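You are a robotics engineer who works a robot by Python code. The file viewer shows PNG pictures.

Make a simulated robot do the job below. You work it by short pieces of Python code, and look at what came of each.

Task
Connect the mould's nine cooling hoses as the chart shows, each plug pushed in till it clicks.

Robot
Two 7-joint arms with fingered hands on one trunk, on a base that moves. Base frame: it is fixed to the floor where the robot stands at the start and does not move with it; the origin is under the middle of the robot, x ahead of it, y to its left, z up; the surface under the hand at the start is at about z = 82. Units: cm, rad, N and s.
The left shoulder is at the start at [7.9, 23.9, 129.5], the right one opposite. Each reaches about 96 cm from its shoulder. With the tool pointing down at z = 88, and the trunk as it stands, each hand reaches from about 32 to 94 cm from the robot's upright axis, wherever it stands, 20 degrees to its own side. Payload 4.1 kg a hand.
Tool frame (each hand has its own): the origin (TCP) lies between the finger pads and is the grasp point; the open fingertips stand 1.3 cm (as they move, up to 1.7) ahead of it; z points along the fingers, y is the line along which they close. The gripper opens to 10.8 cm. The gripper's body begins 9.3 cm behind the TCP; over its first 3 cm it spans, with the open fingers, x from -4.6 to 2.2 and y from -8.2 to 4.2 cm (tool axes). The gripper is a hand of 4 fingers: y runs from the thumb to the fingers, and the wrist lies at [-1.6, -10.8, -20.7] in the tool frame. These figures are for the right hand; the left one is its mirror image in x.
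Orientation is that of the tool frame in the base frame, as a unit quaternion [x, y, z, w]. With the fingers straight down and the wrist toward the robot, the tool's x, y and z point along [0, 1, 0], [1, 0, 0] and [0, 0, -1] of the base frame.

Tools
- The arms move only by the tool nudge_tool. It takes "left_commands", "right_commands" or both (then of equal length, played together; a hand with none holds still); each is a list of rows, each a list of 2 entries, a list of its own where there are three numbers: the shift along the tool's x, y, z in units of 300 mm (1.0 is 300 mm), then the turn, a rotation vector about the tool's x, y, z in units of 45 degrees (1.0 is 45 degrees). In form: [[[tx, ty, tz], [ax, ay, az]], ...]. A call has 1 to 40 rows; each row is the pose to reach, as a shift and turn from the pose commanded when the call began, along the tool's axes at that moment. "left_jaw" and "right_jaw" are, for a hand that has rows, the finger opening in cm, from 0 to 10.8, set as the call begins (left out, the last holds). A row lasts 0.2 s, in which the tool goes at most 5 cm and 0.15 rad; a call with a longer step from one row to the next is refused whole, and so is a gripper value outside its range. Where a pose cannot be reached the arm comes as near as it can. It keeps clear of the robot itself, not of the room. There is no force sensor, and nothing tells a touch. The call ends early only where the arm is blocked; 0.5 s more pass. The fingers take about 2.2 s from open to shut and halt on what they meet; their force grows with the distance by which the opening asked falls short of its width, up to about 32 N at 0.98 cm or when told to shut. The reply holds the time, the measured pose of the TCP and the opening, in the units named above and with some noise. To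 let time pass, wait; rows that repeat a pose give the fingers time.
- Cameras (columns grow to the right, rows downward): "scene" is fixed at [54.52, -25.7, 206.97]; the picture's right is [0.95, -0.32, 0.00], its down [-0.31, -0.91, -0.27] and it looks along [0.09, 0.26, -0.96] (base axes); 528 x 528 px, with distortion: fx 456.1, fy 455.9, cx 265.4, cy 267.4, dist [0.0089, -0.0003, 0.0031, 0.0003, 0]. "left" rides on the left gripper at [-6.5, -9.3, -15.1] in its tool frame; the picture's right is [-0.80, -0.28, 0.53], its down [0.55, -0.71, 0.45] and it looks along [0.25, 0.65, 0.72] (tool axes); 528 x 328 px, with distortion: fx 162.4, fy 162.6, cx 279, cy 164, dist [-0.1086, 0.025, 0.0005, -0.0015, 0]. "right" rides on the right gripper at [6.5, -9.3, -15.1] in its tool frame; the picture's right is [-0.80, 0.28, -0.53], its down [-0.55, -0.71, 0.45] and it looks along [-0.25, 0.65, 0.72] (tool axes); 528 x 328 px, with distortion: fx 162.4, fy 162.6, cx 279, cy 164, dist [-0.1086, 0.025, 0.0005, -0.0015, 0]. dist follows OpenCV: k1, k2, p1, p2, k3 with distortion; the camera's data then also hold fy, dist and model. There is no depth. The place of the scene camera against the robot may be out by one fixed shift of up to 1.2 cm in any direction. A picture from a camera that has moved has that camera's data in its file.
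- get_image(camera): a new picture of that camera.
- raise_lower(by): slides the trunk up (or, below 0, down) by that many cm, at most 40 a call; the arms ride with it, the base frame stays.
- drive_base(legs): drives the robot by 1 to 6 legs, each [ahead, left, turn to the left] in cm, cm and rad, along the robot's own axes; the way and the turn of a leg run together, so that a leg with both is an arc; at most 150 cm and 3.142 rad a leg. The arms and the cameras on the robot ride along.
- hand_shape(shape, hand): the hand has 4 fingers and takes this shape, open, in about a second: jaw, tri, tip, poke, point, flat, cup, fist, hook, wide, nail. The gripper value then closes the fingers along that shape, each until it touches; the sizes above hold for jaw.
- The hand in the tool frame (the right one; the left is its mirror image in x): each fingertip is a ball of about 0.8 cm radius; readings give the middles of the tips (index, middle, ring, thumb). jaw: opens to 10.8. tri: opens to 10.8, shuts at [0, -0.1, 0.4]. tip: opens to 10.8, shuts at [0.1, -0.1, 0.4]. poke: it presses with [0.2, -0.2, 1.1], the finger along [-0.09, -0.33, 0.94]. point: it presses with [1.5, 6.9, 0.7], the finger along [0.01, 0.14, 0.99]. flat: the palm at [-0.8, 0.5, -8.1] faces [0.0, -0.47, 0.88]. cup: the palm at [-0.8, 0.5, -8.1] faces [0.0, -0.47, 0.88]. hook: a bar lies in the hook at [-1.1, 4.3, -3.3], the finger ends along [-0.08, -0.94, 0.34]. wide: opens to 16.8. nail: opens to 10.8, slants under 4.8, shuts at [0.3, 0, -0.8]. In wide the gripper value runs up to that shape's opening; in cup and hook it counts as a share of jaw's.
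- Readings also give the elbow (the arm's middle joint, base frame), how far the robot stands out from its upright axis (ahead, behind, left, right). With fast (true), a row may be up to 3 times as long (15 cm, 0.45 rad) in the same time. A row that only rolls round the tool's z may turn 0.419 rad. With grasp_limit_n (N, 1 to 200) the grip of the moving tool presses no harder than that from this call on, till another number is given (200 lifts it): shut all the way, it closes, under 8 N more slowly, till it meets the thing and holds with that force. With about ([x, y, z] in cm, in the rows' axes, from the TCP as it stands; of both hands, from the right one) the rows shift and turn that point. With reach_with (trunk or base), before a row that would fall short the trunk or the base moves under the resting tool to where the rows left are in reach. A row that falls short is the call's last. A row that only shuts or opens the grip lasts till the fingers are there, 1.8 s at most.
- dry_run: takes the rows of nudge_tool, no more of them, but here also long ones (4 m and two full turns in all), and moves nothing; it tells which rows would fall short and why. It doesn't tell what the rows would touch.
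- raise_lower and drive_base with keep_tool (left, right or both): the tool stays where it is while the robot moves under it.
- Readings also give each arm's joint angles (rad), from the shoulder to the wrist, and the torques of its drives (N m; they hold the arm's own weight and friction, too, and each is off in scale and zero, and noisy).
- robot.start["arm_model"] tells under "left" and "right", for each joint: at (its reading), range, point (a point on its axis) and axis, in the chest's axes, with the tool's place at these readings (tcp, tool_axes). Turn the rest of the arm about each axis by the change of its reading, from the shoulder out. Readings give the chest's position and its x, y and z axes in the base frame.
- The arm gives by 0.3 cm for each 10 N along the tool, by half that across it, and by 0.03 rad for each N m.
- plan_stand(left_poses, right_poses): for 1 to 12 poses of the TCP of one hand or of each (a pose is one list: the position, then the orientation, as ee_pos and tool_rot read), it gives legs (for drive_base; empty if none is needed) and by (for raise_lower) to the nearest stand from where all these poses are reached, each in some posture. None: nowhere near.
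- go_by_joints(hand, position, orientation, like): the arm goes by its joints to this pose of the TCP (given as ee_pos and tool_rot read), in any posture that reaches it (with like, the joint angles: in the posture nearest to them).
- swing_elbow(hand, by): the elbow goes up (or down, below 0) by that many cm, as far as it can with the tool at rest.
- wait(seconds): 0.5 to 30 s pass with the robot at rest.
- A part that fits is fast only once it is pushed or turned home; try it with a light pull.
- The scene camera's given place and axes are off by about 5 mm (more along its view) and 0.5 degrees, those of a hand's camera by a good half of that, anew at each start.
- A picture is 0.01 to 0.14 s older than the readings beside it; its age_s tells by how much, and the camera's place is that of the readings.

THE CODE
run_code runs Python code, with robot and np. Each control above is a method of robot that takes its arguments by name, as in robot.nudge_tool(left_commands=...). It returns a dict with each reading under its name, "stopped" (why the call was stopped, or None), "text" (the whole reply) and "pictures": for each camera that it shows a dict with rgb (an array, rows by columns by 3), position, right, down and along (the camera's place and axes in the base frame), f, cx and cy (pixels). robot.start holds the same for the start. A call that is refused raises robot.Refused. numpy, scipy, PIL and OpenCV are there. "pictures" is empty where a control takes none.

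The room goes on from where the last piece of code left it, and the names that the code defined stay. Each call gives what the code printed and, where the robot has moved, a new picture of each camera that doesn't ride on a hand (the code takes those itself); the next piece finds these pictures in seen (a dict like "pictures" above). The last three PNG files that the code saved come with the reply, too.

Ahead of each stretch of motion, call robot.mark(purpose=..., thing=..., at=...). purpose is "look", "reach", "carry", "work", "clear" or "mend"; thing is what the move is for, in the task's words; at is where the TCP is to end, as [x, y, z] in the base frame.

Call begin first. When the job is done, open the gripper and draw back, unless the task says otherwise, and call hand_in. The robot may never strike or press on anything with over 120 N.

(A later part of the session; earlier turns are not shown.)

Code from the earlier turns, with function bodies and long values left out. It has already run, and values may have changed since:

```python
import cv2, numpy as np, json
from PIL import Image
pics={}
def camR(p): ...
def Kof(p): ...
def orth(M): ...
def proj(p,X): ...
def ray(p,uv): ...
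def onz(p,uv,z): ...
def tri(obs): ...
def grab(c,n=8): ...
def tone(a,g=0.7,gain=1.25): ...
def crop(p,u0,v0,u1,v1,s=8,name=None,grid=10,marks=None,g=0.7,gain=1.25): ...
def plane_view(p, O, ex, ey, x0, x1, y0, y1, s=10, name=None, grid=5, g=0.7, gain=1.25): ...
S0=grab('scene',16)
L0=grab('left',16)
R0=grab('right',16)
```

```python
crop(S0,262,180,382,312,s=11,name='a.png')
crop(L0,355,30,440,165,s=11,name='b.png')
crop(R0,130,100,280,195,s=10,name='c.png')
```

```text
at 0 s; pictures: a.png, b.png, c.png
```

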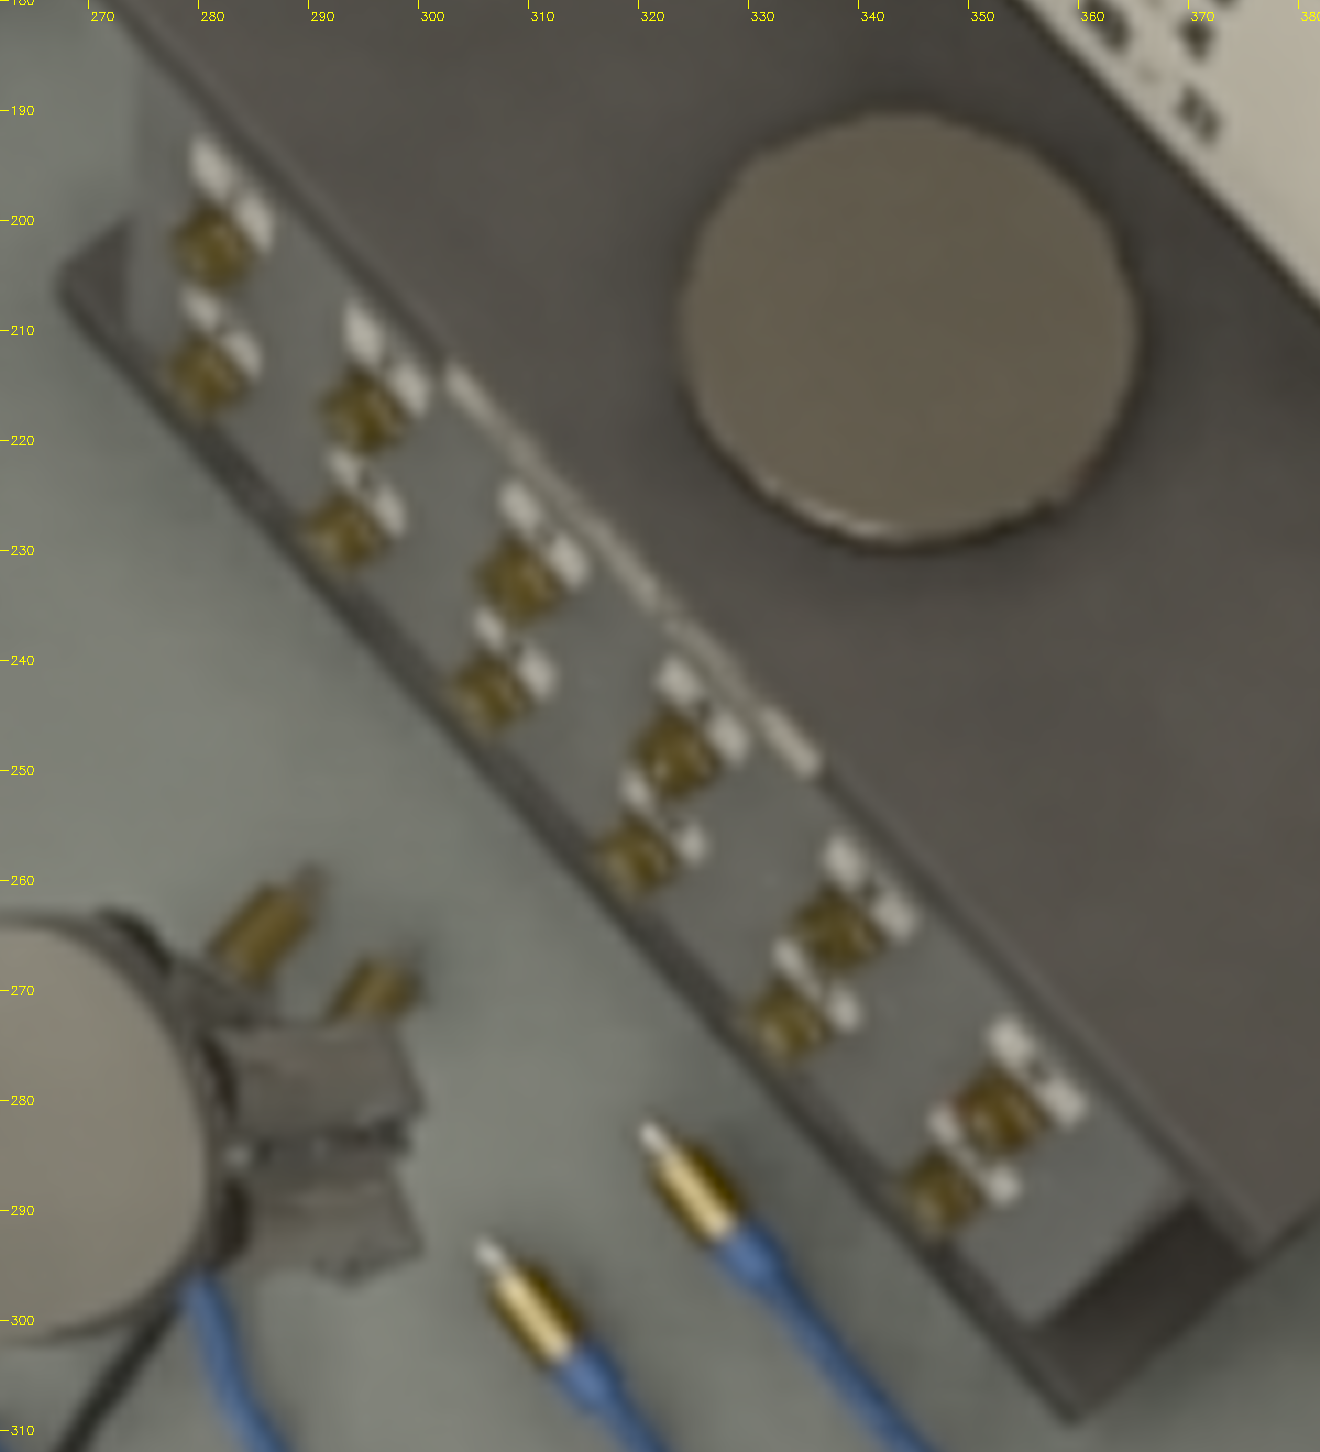

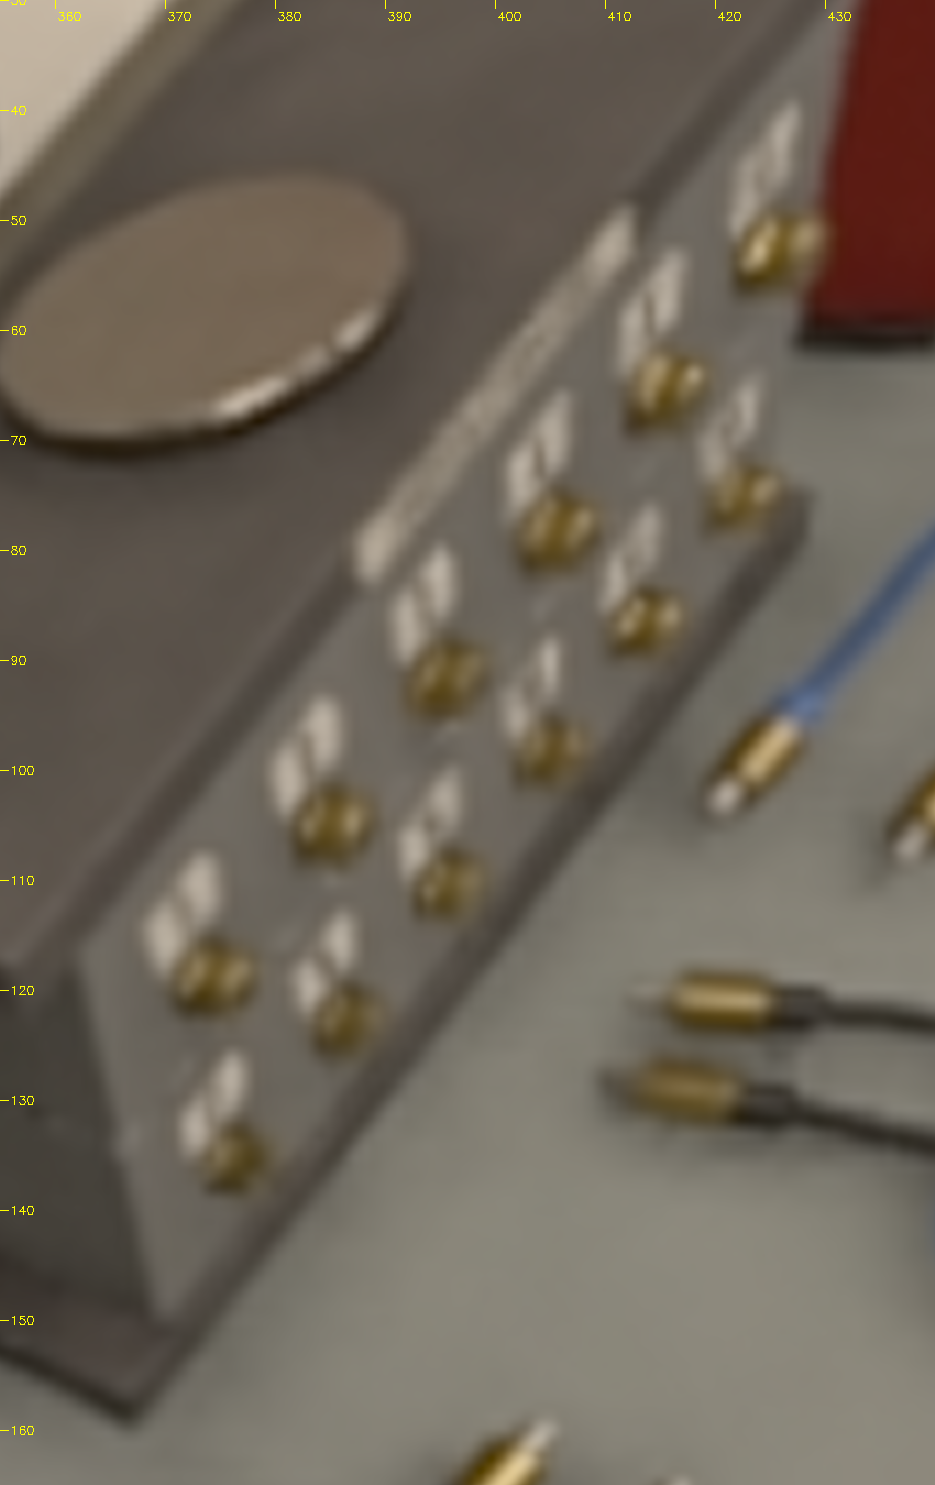

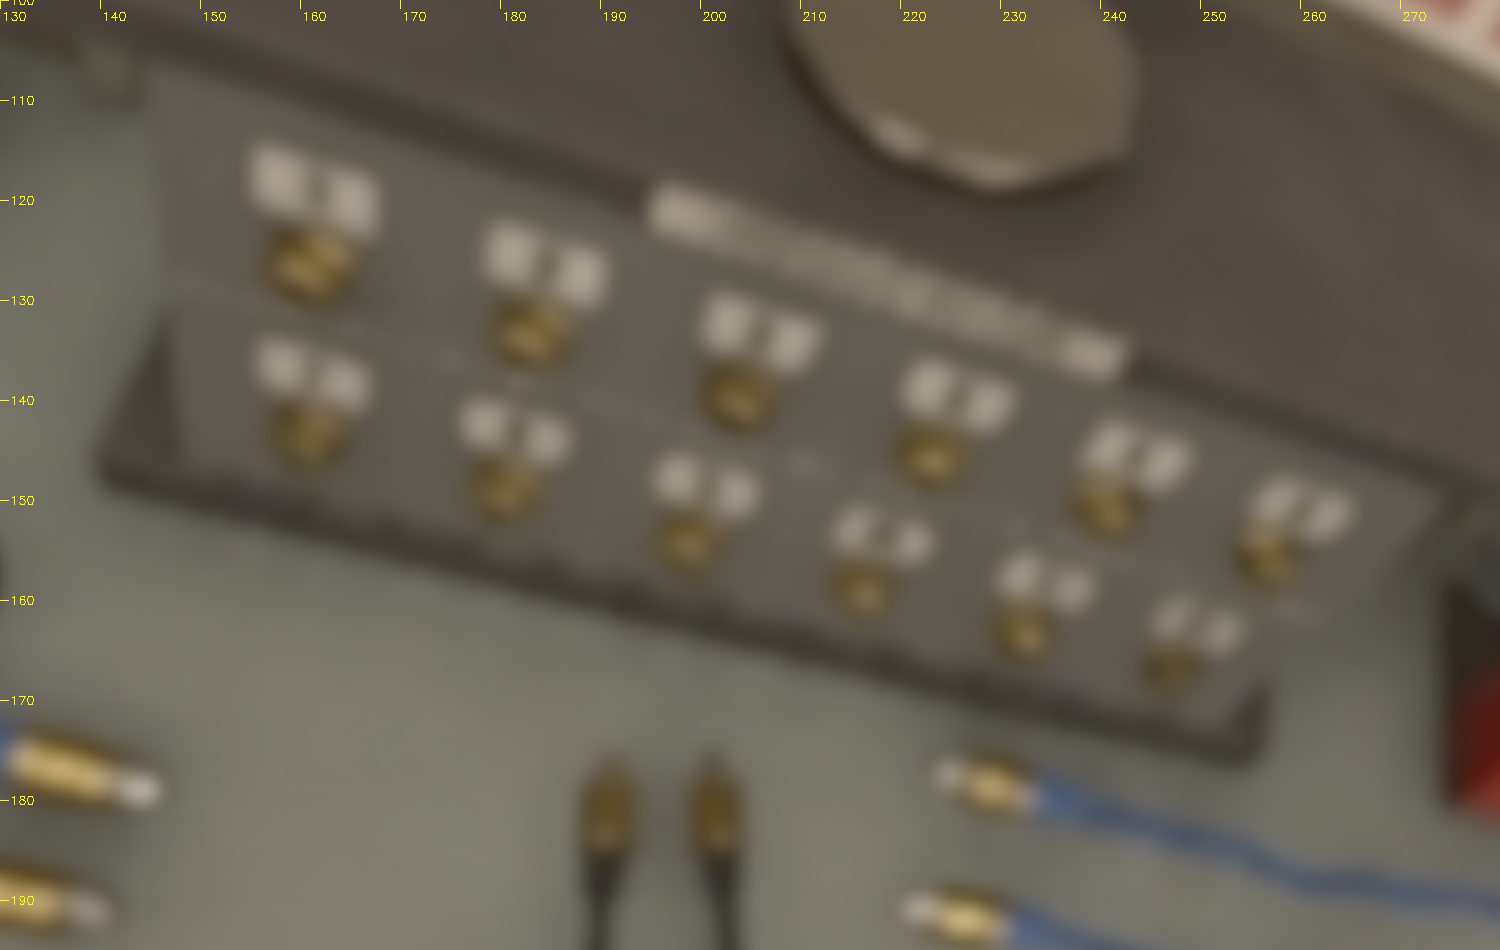

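```python
sS=np.array([[213,245],[362,412],[518,582],[677,757],[836,933],[998,1112],[207,376],[346,536],[490,695],[637,857],[788,1024],[941,1194]])/11+[262,180]
sL=np.array([[211,978],[332,825],[445,678],[558,530],[665,390],[778,251],[235,1159],[345,1020],[448,884],[548,750],[647,622],[743,497]])/11+[355,30]
sR=np.array([[310,265],[532,334],[738,399],[932,457],[1106,511],[1268,560],[309,438],[506,492],[688,542],[862,590],[1024,631],[1173,670]])/10+[130,100]
P=[]
for i in range(12):
    X,e=tri([(S0,sS[i]),(L0,sL[i]),(R0,sR[i])]);X2,e2=tri([(L0,sL[i]),(R0,sR[i])]);P.append(X)
    print(i+1,X.round(2),e,X2.round(2),e2)
crop(S0,125,100,285,260,s=9,name='a.png')
crop(L0,285,130,445,290,s=9,name='b.png')
crop(R0,0,30,160,230,s=8,name='c.png')
```

```text
1 [74.11 18.81 97.42] [array([0.01, 0.07]), array([-0.04, -0.03]), array([-0.06, -0.01])] [74.12 18.8  97.4 ] [array([-0.02, -0.02]), array([-0.02,  0.03])]
2 [76.01 13.7  97.45] [array([-0.01, -0.04]), array([-0.04, -0.05]), array([-0.01,  0.09])] [76.   13.7  97.46] [array([-0.05, -0.05]), array([-0.04,  0.07])]
3 [77.99  8.61 97.38] [array([-0.1 , -0.14]), array([-0.04,  0.03]), array([0.18, 0.1 ])] [77.94  8.64 97.45] [array([-0., -0.]), array([-0.  ,  0.01])]
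4 [79.94  3.44 97.48] [array([-0.13, -0.3 ]), array([-0.07,  0.06]), array([0.29, 0.21])] [79.83  3.52 97.62] [array([-0.02, -0.02]), array([-0.02,  0.03])]
5 [81.88 -1.61 97.49] [array([-0.13, -0.5 ]), array([-0.04,  0.18]), array([0.44, 0.25])] [81.7  -1.45 97.71] [array([0.03, 0.02]), array([ 0.02, -0.03])]
6 [83.77 -6.69 97.53] [array([-0.17, -0.53]), array([-0.26,  0.13]), array([0.42, 0.42])] [83.53 -6.46 97.82] [array([-0.1, -0.1]), array([-0.06,  0.11])]
7 [74.2  18.84 89.22] [array([-0.18,  0.02]), array([0.08, 0.18]), array([ 0.31, -0.24])] [74.14 18.84 89.29] [array([0.19, 0.18]), array([ 0.13, -0.25])]
8 [76.08 13.68 89.28] [array([-0.11, -0.15]), array([0.07, 0.12]), array([ 0.26, -0.04])] [76.03 13.71 89.37] [array([0.1, 0.1]), array([ 0.07, -0.13])]
9 [78.01  8.59 89.34] [array([-0.19, -0.24]), array([0.05, 0.18]), array([ 0.41, -0.02])] [77.89  8.66 89.52] [array([0.13, 0.12]), array([ 0.08, -0.16])]
10 [79.95  3.46 89.43] [array([-0.16, -0.18]), array([0.09, 0.23]), array([ 0.37, -0.11])] [79.83  3.53 89.59] [array([0.18, 0.17]), array([ 0.11, -0.22])]
11 [81.91 -1.67 89.47] [array([-0.17, -0.29]), array([-0.1 ,  0.12]), array([0.33, 0.14])] [81.75 -1.54 89.7 ] [array([0.01, 0.01]), array([ 0.01, -0.02])]
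12 [83.87 -6.77 89.48] [array([-0.14, -0.4 ]), array([-0.19,  0.1 ]), array([0.34, 0.29])] [83.66 -6.58 89.77] [array([-0.06, -0.06]), array([-0.03,  0.07])]
at 0 s; pictures: a.png, b.png, c.png
```

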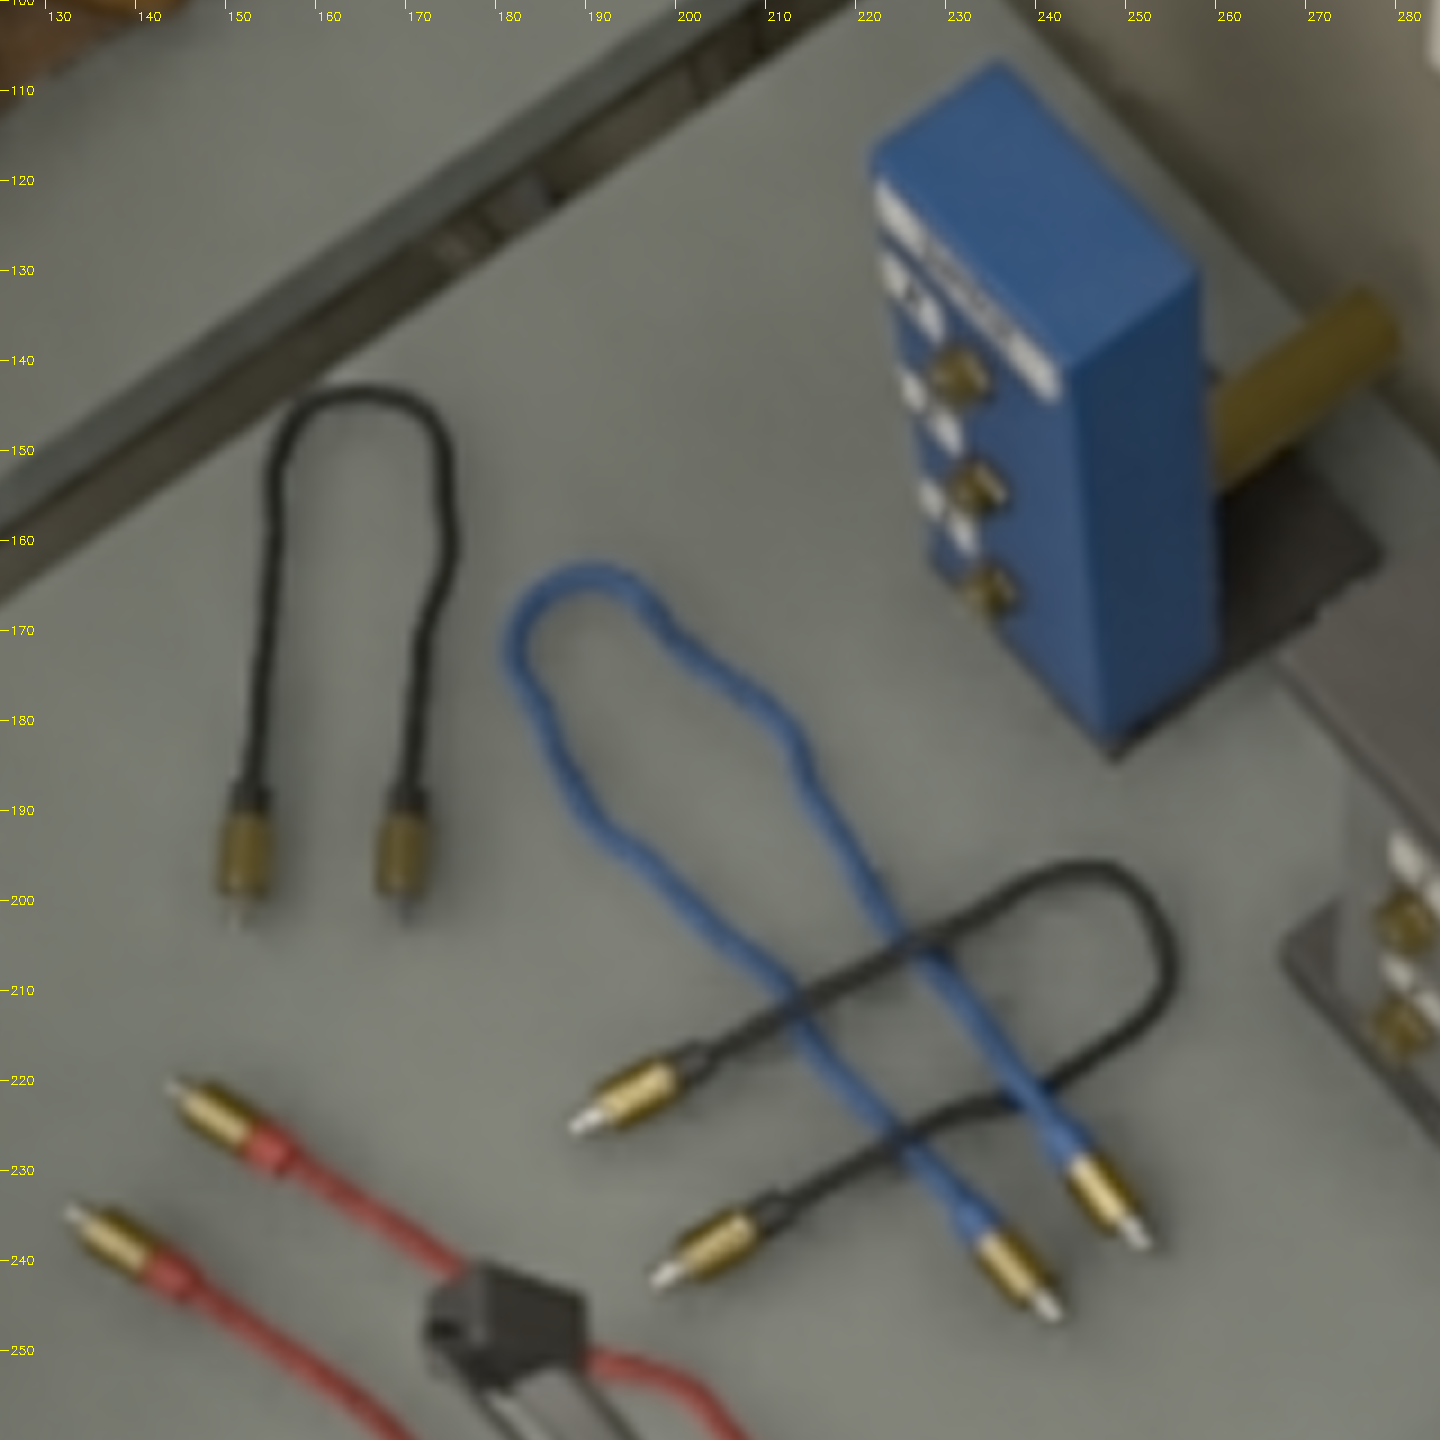

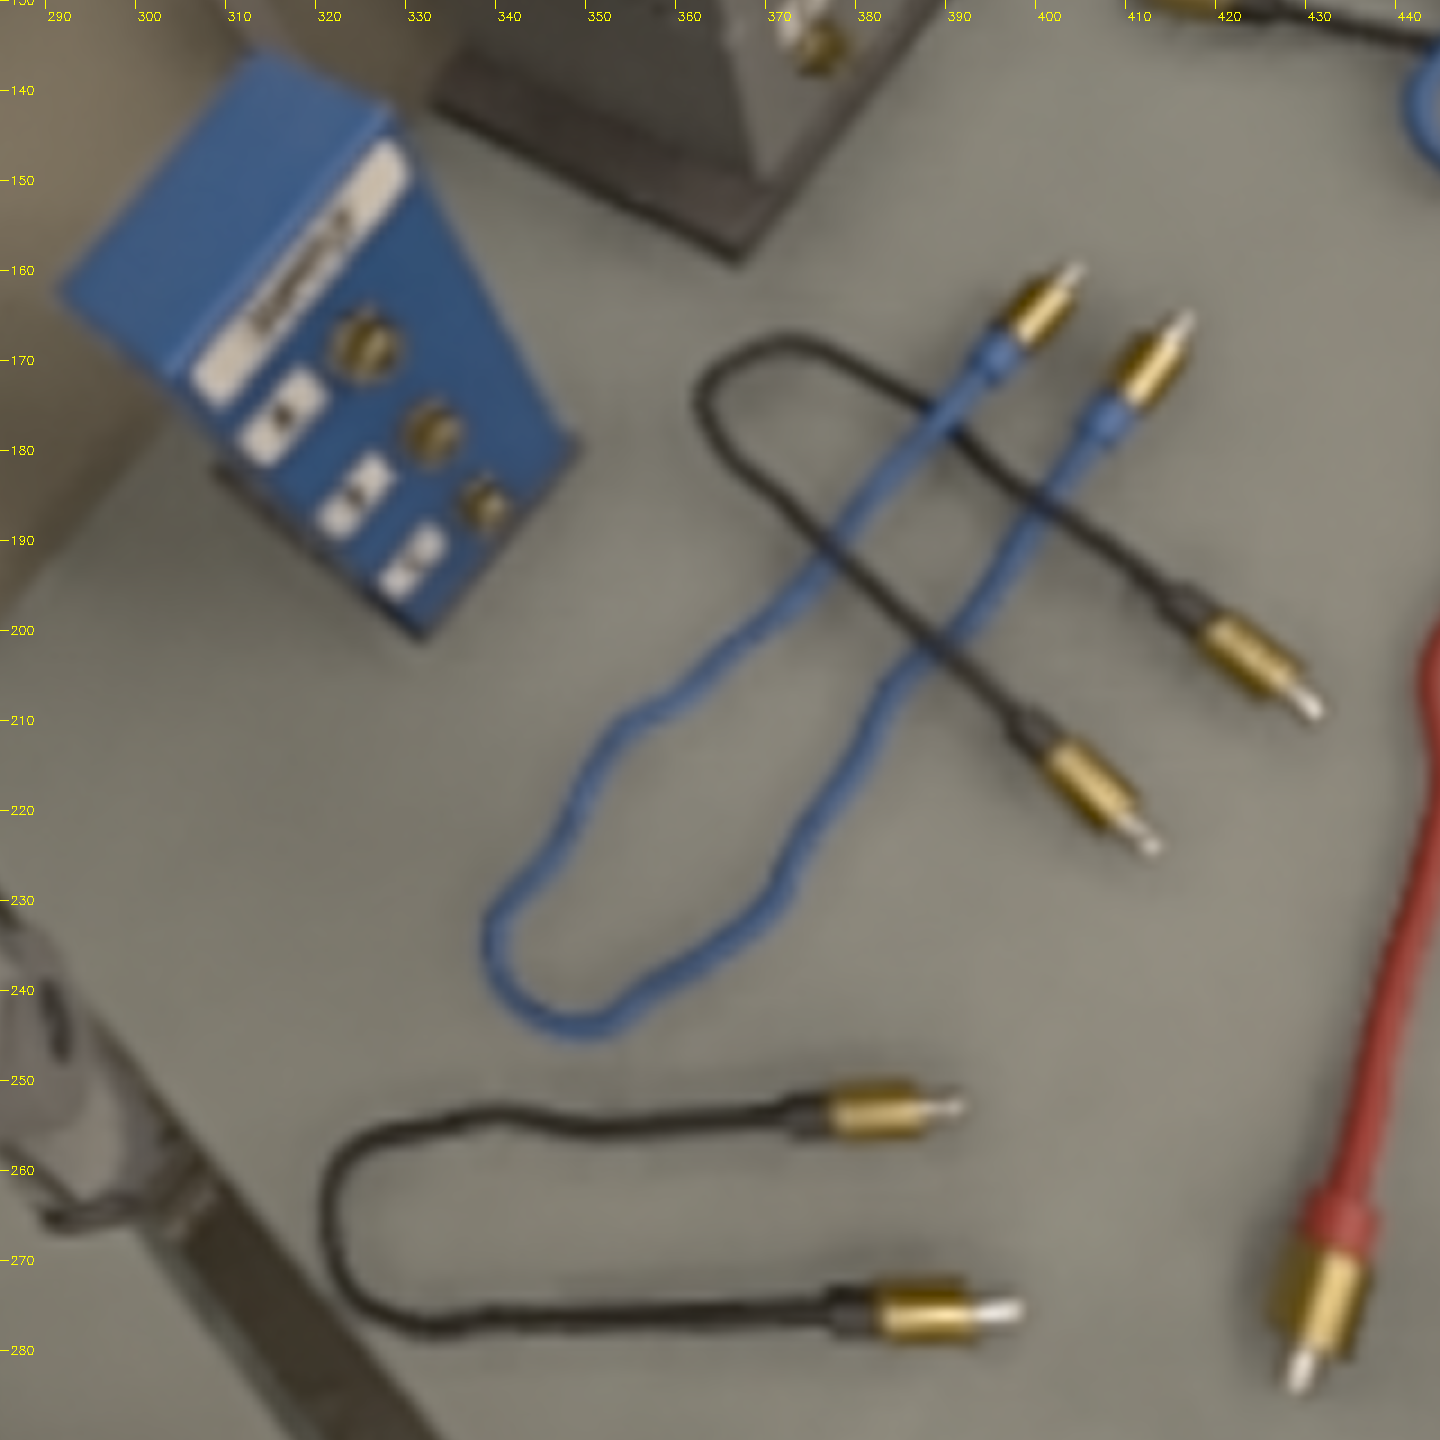

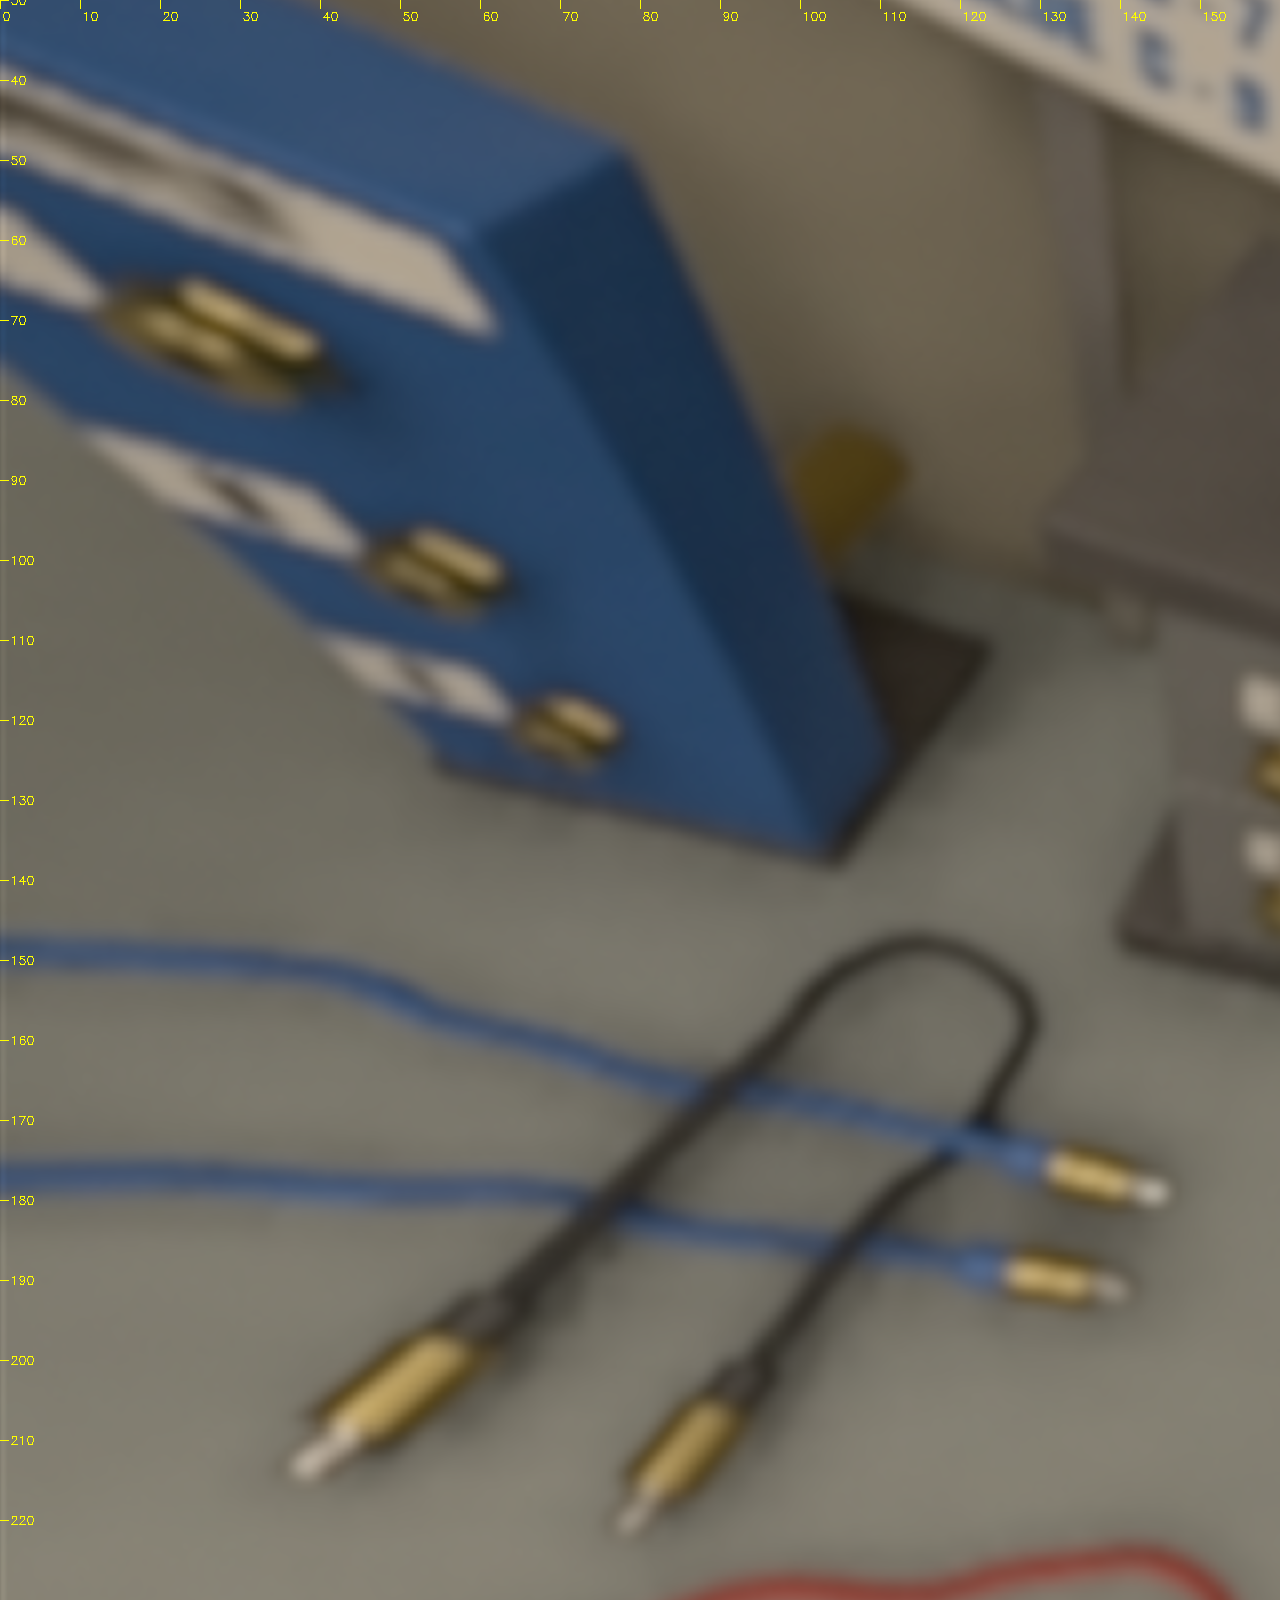

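```python
def px(a,o,s): return np.array(a,float)/s+np.array(o)
oS,oL,oR=[125,100],[285,130],[0,30]
pts={'A':([960,376],[365,346],[222,342]),'B':([978,490],[432,434],[435,573]),'C':([990,591],[484,504],[567,732]),
'bm_top_fr':([1072,362],[388,105],[478,232]),'bm_top_br':([1199,265],[262,42],[630,147]),'bm_top_fl':([868,152],[168,378],None),
'bm_bot_fr':([1114,765],[584,450],[842,868]),'bm_bot_fl':([928,570],[424,645],[436,772]),
'k1a':([244,855],[928,1313],None),'k1b':([403,855],[879,1110],None),
'k2a':([636,1094],[1092,787],[398,1388]),'k2b':([716,1244],[1252,658],[683,1449]),
'k2a_tip':([572,1130],[1162,854],[296,1476]),'k2b_tip':([654,1283],[1324,716],[622,1530]),
'b1a':([1107,1192],[1039,312],[1090,1177]),'b1b':([1014,1266],[1149,368],[1048,1280]),
'b1a_tip':([1146,1246],[1083,262],[1167,1194]),'b1b_tip':([1057,1317],[1191,313],[1126,1289]),'r1a':([214,1112],[1320,1302],None)}
Q={}
for k,(a,b,c) in pts.items():
    obs=[(S0,px(a,oS,9)),(L0,px(b,oL,9))]+([(R0,px(c,oR,8))] if c else [])
    X,e=tri(obs);Q[k]=X;print(k,X.round(2),e)
crop(S0,375,295,465,375,s=14,name='a.png')
crop(L0,400,0,528,160,s=9,name='b.png')
crop(R0,160,130,350,310,s=8,name='c.png')
```

```text
A [ 66.81  37.7  101.2 ] [array([-0.15, -0.03]), array([-0.04, -0.03]), array([0.54, 0.16])]
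B [66.81 37.67 94.72] [array([-0.43,  0.03]), array([-0.2, -0.1]), array([0.92, 0.17])]
C [66.8  37.65 88.3 ] [array([-0.29,  0.18]), array([-0.21, -0.07]), array([ 0.34, -0.03])]
bm_top_fr [ 69.25  33.7  106.67] [array([0.08, 0.42]), array([-0.32, -0.08]), array([-0.7 , -0.27])]
bm_top_br [ 73.52  35.38 106.71] [array([0.11, 0.58]), array([-0.14,  0.22]), array([-0.47, -0.8 ])]
bm_top_fl [ 65.95  42.17 106.39] [array([-0.01,  0.02]), array([-0.02, -0.01])]
bm_bot_fr [69.36 33.48 82.24] [array([-0.35,  0.01]), array([-0.25, -0.16]), array([0.32, 0.16])]
bm_bot_fl [65.69 42.45 82.43] [array([-0.46, -0.53]), array([ 0.13, -0.02]), array([1.33, 0.3 ])]
k1a [41.11 39.05 83.38] [array([-0.77,  0.27]), array([-0.66, -0.97])]
k1b [46.04 37.3  83.44] [array([-0.72,  0.37]), array([-0.68, -0.8 ])]
k2a [50.93 26.84 83.37] [array([-0.59,  0.24]), array([-0.4 , -0.33]), array([ 0.56, -0.24])]
k2b [51.91 20.97 83.7 ] [array([-0.53,  0.27]), array([-0.61, -0.46]), array([0.07, 0.03])]
k2a_tip [48.62 26.43 83.09] [array([-0.59,  0.28]), array([-0.67, -0.61]), array([0.01, 0.07])]
k2b_tip [49.7  20.48 83.35] [array([-0.39,  0.24]), array([-0.52, -0.41]), array([-0.08,  0.05])]
b1a [64.09 18.49 84.14] [array([-0.88,  0.23]), array([-0.52, -0.15]), array([ 0.73, -0.18])]
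b1b [60.6  17.16 83.89] [array([-0.66,  0.22]), array([-0.3 , -0.06]), array([ 0.57, -0.32])]
b1a_tip [64.77 16.27 84.22] [array([-0.51,  0.36]), array([-0.55, -0.27]), array([0.12, 0.  ])]
b1b_tip [61.41 15.02 84.12] [array([-0.48,  0.14]), array([-0.46, -0.22]), array([0.25, 0.05])]
r1a [38.09 30.44 83.87] [array([-0.26,  0.07]), array([-0.3 , -0.37])]
at 0 s; pictures: a.png, b.png, c.png
```

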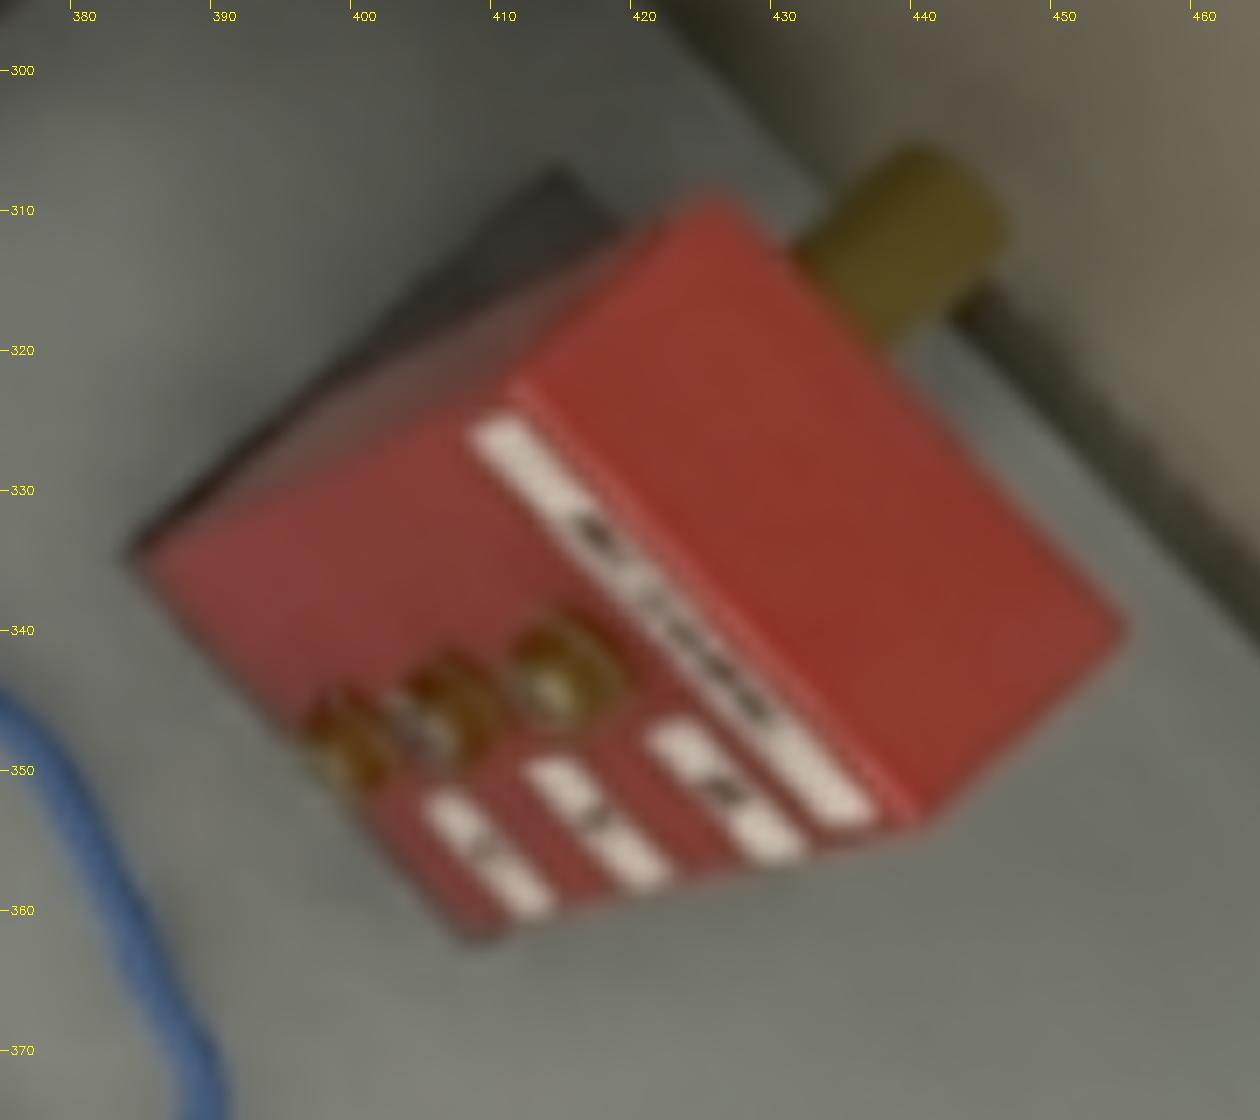

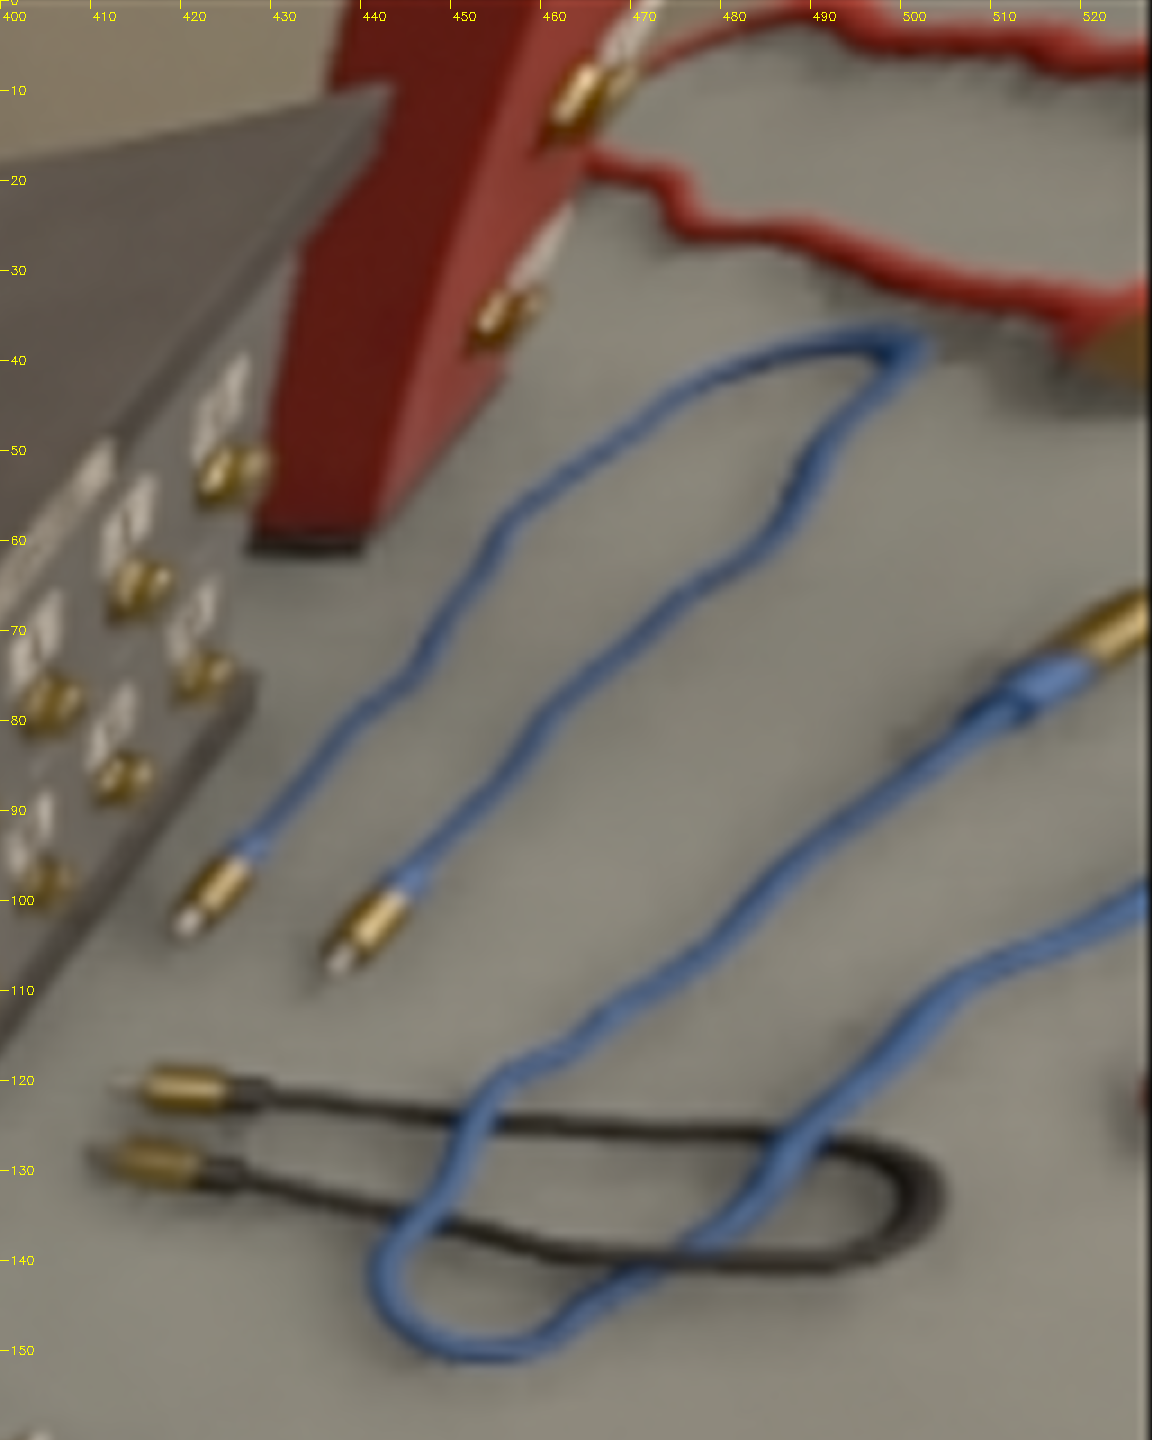

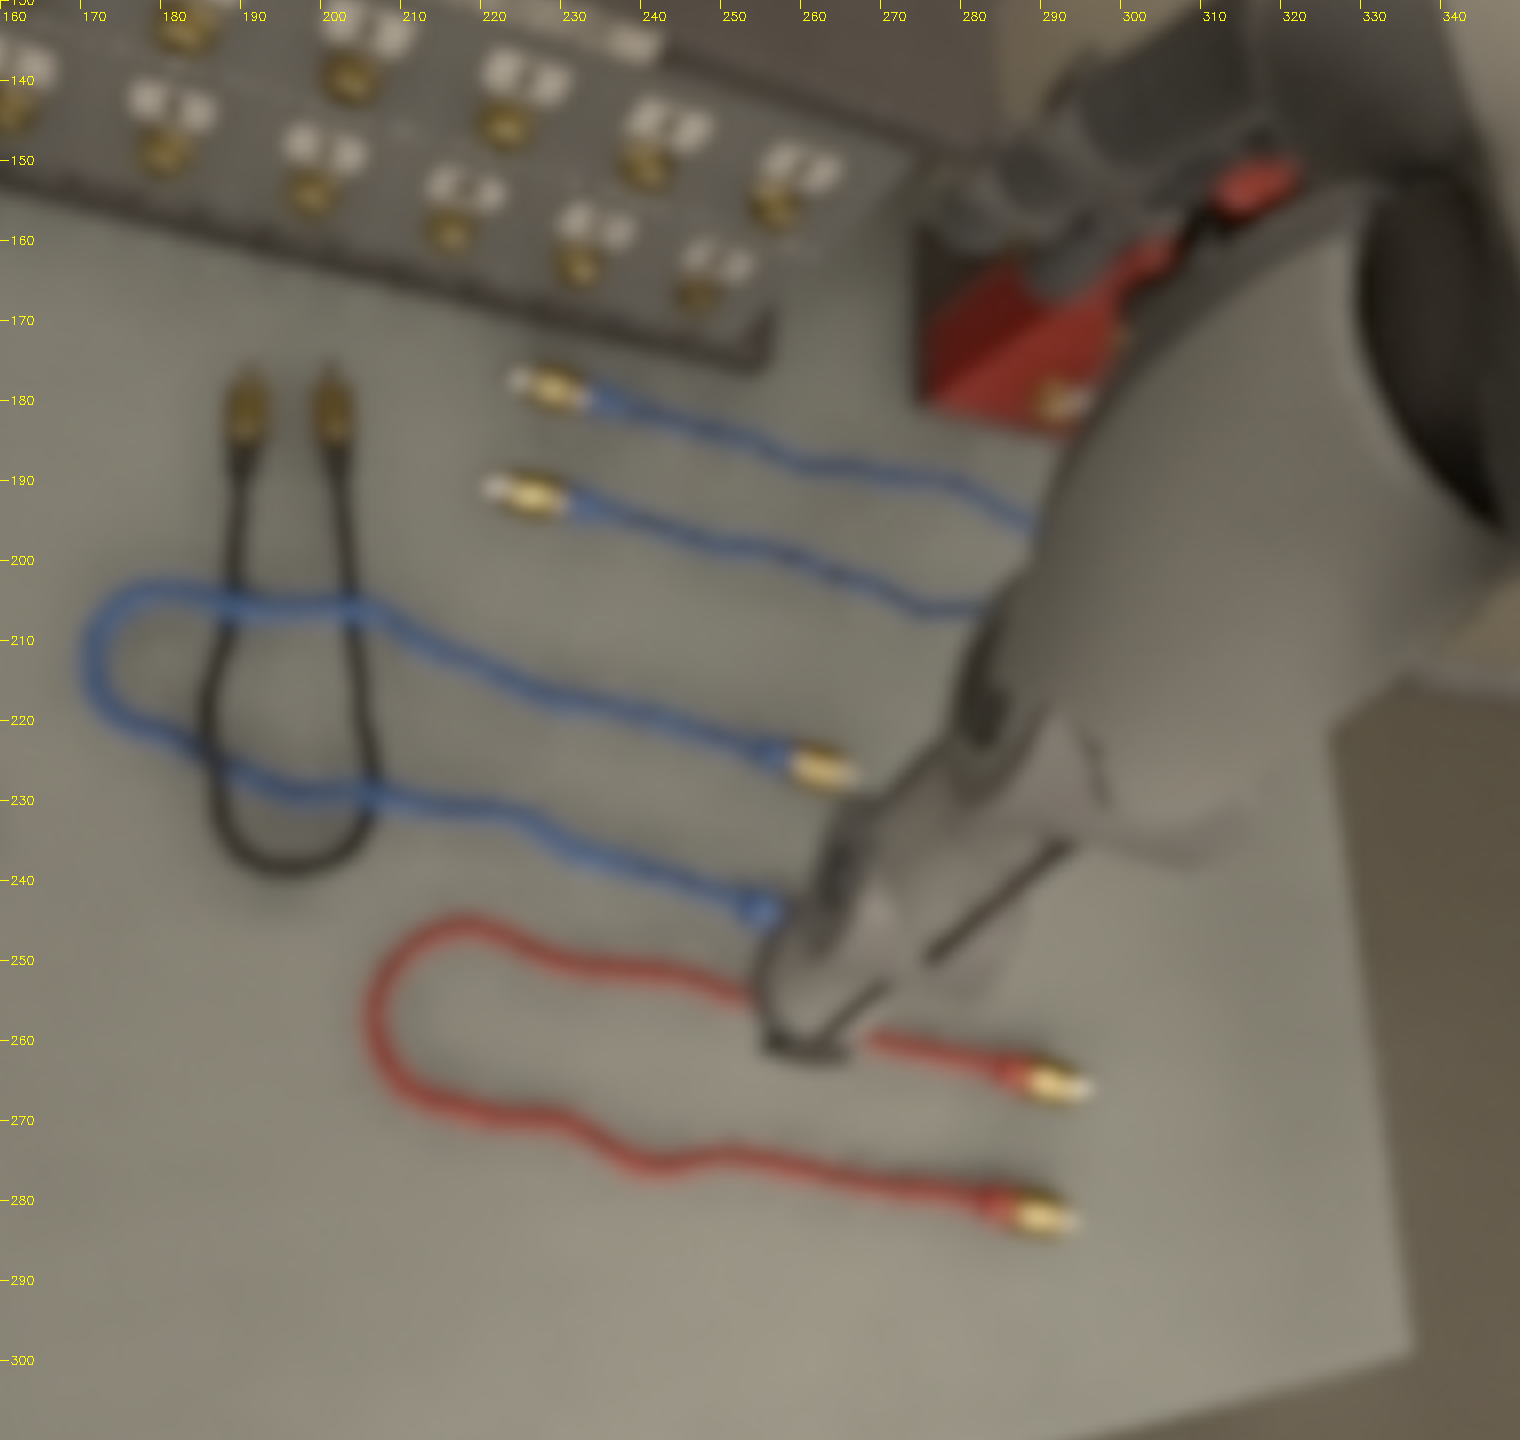

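```python
oS2,oL2,oR2=[375,295],[400,0],[160,130]
for k,(a,b,c) in {'E':([445,712],[589,100],None),'F':([350,742],[503,318],[1058,404]),'rm_bot_fl':([120,556],[366,556],[918,410])}.items():
    obs=[(S0,px(a,oS2,14)),(L0,px(b,oL2,9))]+([(R0,px(c,oR2,8))] if c else [])
    X,e=tri(obs);Q[k]=X;print(k,X.round(2),e)
for k,(a,b,c) in {'k3a':([262,935],[156,1162],[247,415]),'k3b':([372,997],[185,1088],[333,414]),'b3a':([696,1194],[220,887],[555,389]),'b3b':([535,1312],[374,921],[534,496])}.items():
    obs=[(S0,px(a,[262,180],11)),(L0,px(b,oL2,9)),(R0,px(c,oR2,8))]
    X,e=tri(obs);Q[k]=X;print(k,X.round(2),e)
for k,(a,c) in {'b2a':([950,1093],[822,770]),'r2a':([928,1303],[1054,1084]),'r2b':([875,1335],[1040,1217])}.items():
    X,e=tri([(S0,np.array(a)/3-1/3),(R0,px(c,oR2,8))]);Q[k]=X;print(k,X.round(2),e)
P=np.array(P)
d=(P[0]+P[6]-P[5]-P[11])/2; print(d,np.linalg.norm(d)/5,np.degrees(np.arctan2(-d[0],d[1])))
d=Q['A']-Q['E'];print(d,np.degrees(np.arctan2(-d[0],d[1])))
th=np.radians(20.8); U=np.array([np.cos(th),np.sin(th),0]);V=np.array([-np.sin(th),np.cos(th),0]);Z=np.array([0,0,1.])
RT=np.array([U,V,Z]).T
def T(X): return np.asarray(X)@RT
def B(X): return np.asarray(X)@RT.T
for i in range(12): print(i+1,T(P[i]).round(2))
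for k in Q: print(k,T(Q[k]).round(2))
plane_view(S0,[0,0,83.3],-V,U,-45,85,20,105,s=12,name='a.png')
plane_view(L0,[0,0,83.3],-V,U,-45,85,20,105,s=12,name='b.png')
plane_view(R0,[0,0,83.3],-V,U,-45,85,20,105,s=12,name='c.png')
```

```text
E [ 90.88 -25.59  95.12] [array([ 0.36, -0.39]), array([ 0.61, -0.06])]
F [ 91.05 -25.59  88.6 ] [array([ 0.14, -0.03]), array([ 0.2 , -0.11]), array([-0.11, -0.  ])]
rm_bot_fl [ 90.05 -20.81  82.67] [array([-0.1, -0.2]), array([-0.41, -0.07]), array([0.1 , 0.36])]
k3a [71.37  6.06 83.27] [array([-0.3 ,  0.12]), array([-0.18,  0.01]), array([ 0.21, -0.1 ])]
k3b [73.23  3.4  83.57] [array([-0.82,  0.78]), array([-0.69, -0.13]), array([ 0.19, -0.35])]
b3a [79.36 -3.91 83.82] [array([-0.37, -0.15]), array([-0.32,  0.1 ]), array([0.41, 0.13])]
b3b [74.44 -5.49 83.91] [array([-0.4 , -0.01]), array([-0.37,  0.07]), array([0.35, 0.04])]
b2a [ 69.98 -22.27  83.87] [array([ 0.25, -0.29]), array([0.01, 0.3 ])]
r2a [ 62.18 -37.89  83.91] [array([ 0.6 , -0.43]), array([-0.03,  0.58])]
r2b [ 57.09 -38.85  83.75] [array([ 0.59, -0.35]), array([-0.06,  0.57])]
[-9.6634273  25.54654311 -0.18806038] 5.462757760075135 20.720002030290207
[-24.06860913  63.28436865   6.08271705] 20.823046242066972
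1 [75.96 -8.74 97.42]
2 [ 75.92 -14.19  97.45]
3 [ 75.97 -19.65  97.38]
4 [ 75.95 -25.17  97.48]
5 [ 75.97 -30.58  97.49]
6 [ 75.94 -36.    97.53]
7 [76.05 -8.74 89.22]
8 [ 75.98 -14.23  89.28]
9 [ 75.98 -19.67  89.34]
10 [ 75.96 -25.16  89.43]
11 [ 75.98 -30.64  89.47]
12 [ 76.   -36.11  89.48]
A [ 75.84  11.52 101.2 ]
B [75.83 11.49 94.72]
C [75.81 11.47 88.3 ]
bm_top_fr [ 76.7    6.91 106.67]
bm_top_br [ 81.29   6.97 106.71]
bm_top_fl [ 76.63  16.   106.39]
bm_bot_fr [76.73  6.66 82.24]
bm_bot_fl [76.48 16.36 82.43]
k1a [52.3  21.91 83.38]
k1b [56.29 18.52 83.44]
k2a [57.14  7.01 83.37]
k2b [55.97  1.17 83.7 ]
k2a_tip [54.83  7.44 83.09]
k2b_tip [53.74  1.49 83.35]
b1a [66.48 -5.47 84.14]
b1b [62.75 -5.48 83.89]
b1a_tip [66.33 -7.79 84.22]
b1b_tip [62.74 -7.76 84.12]
r1a [46.42 14.93 83.87]
E [ 75.87 -56.19  95.12]
F [ 76.03 -56.25  88.6 ]
rm_bot_fl [ 76.79 -51.43  82.67]
k3a [ 68.87 -19.68  83.27]
k3b [ 69.66 -22.83  83.57]
b3a [ 72.8  -31.84  83.82]
b3b [ 67.64 -31.57  83.91]
b2a [ 57.51 -45.67  83.87]
r2a [ 44.68 -57.51  83.91]
r2b [ 39.57 -56.59  83.75]
at 0 s; pictures: a.png, b.png, c.png
```

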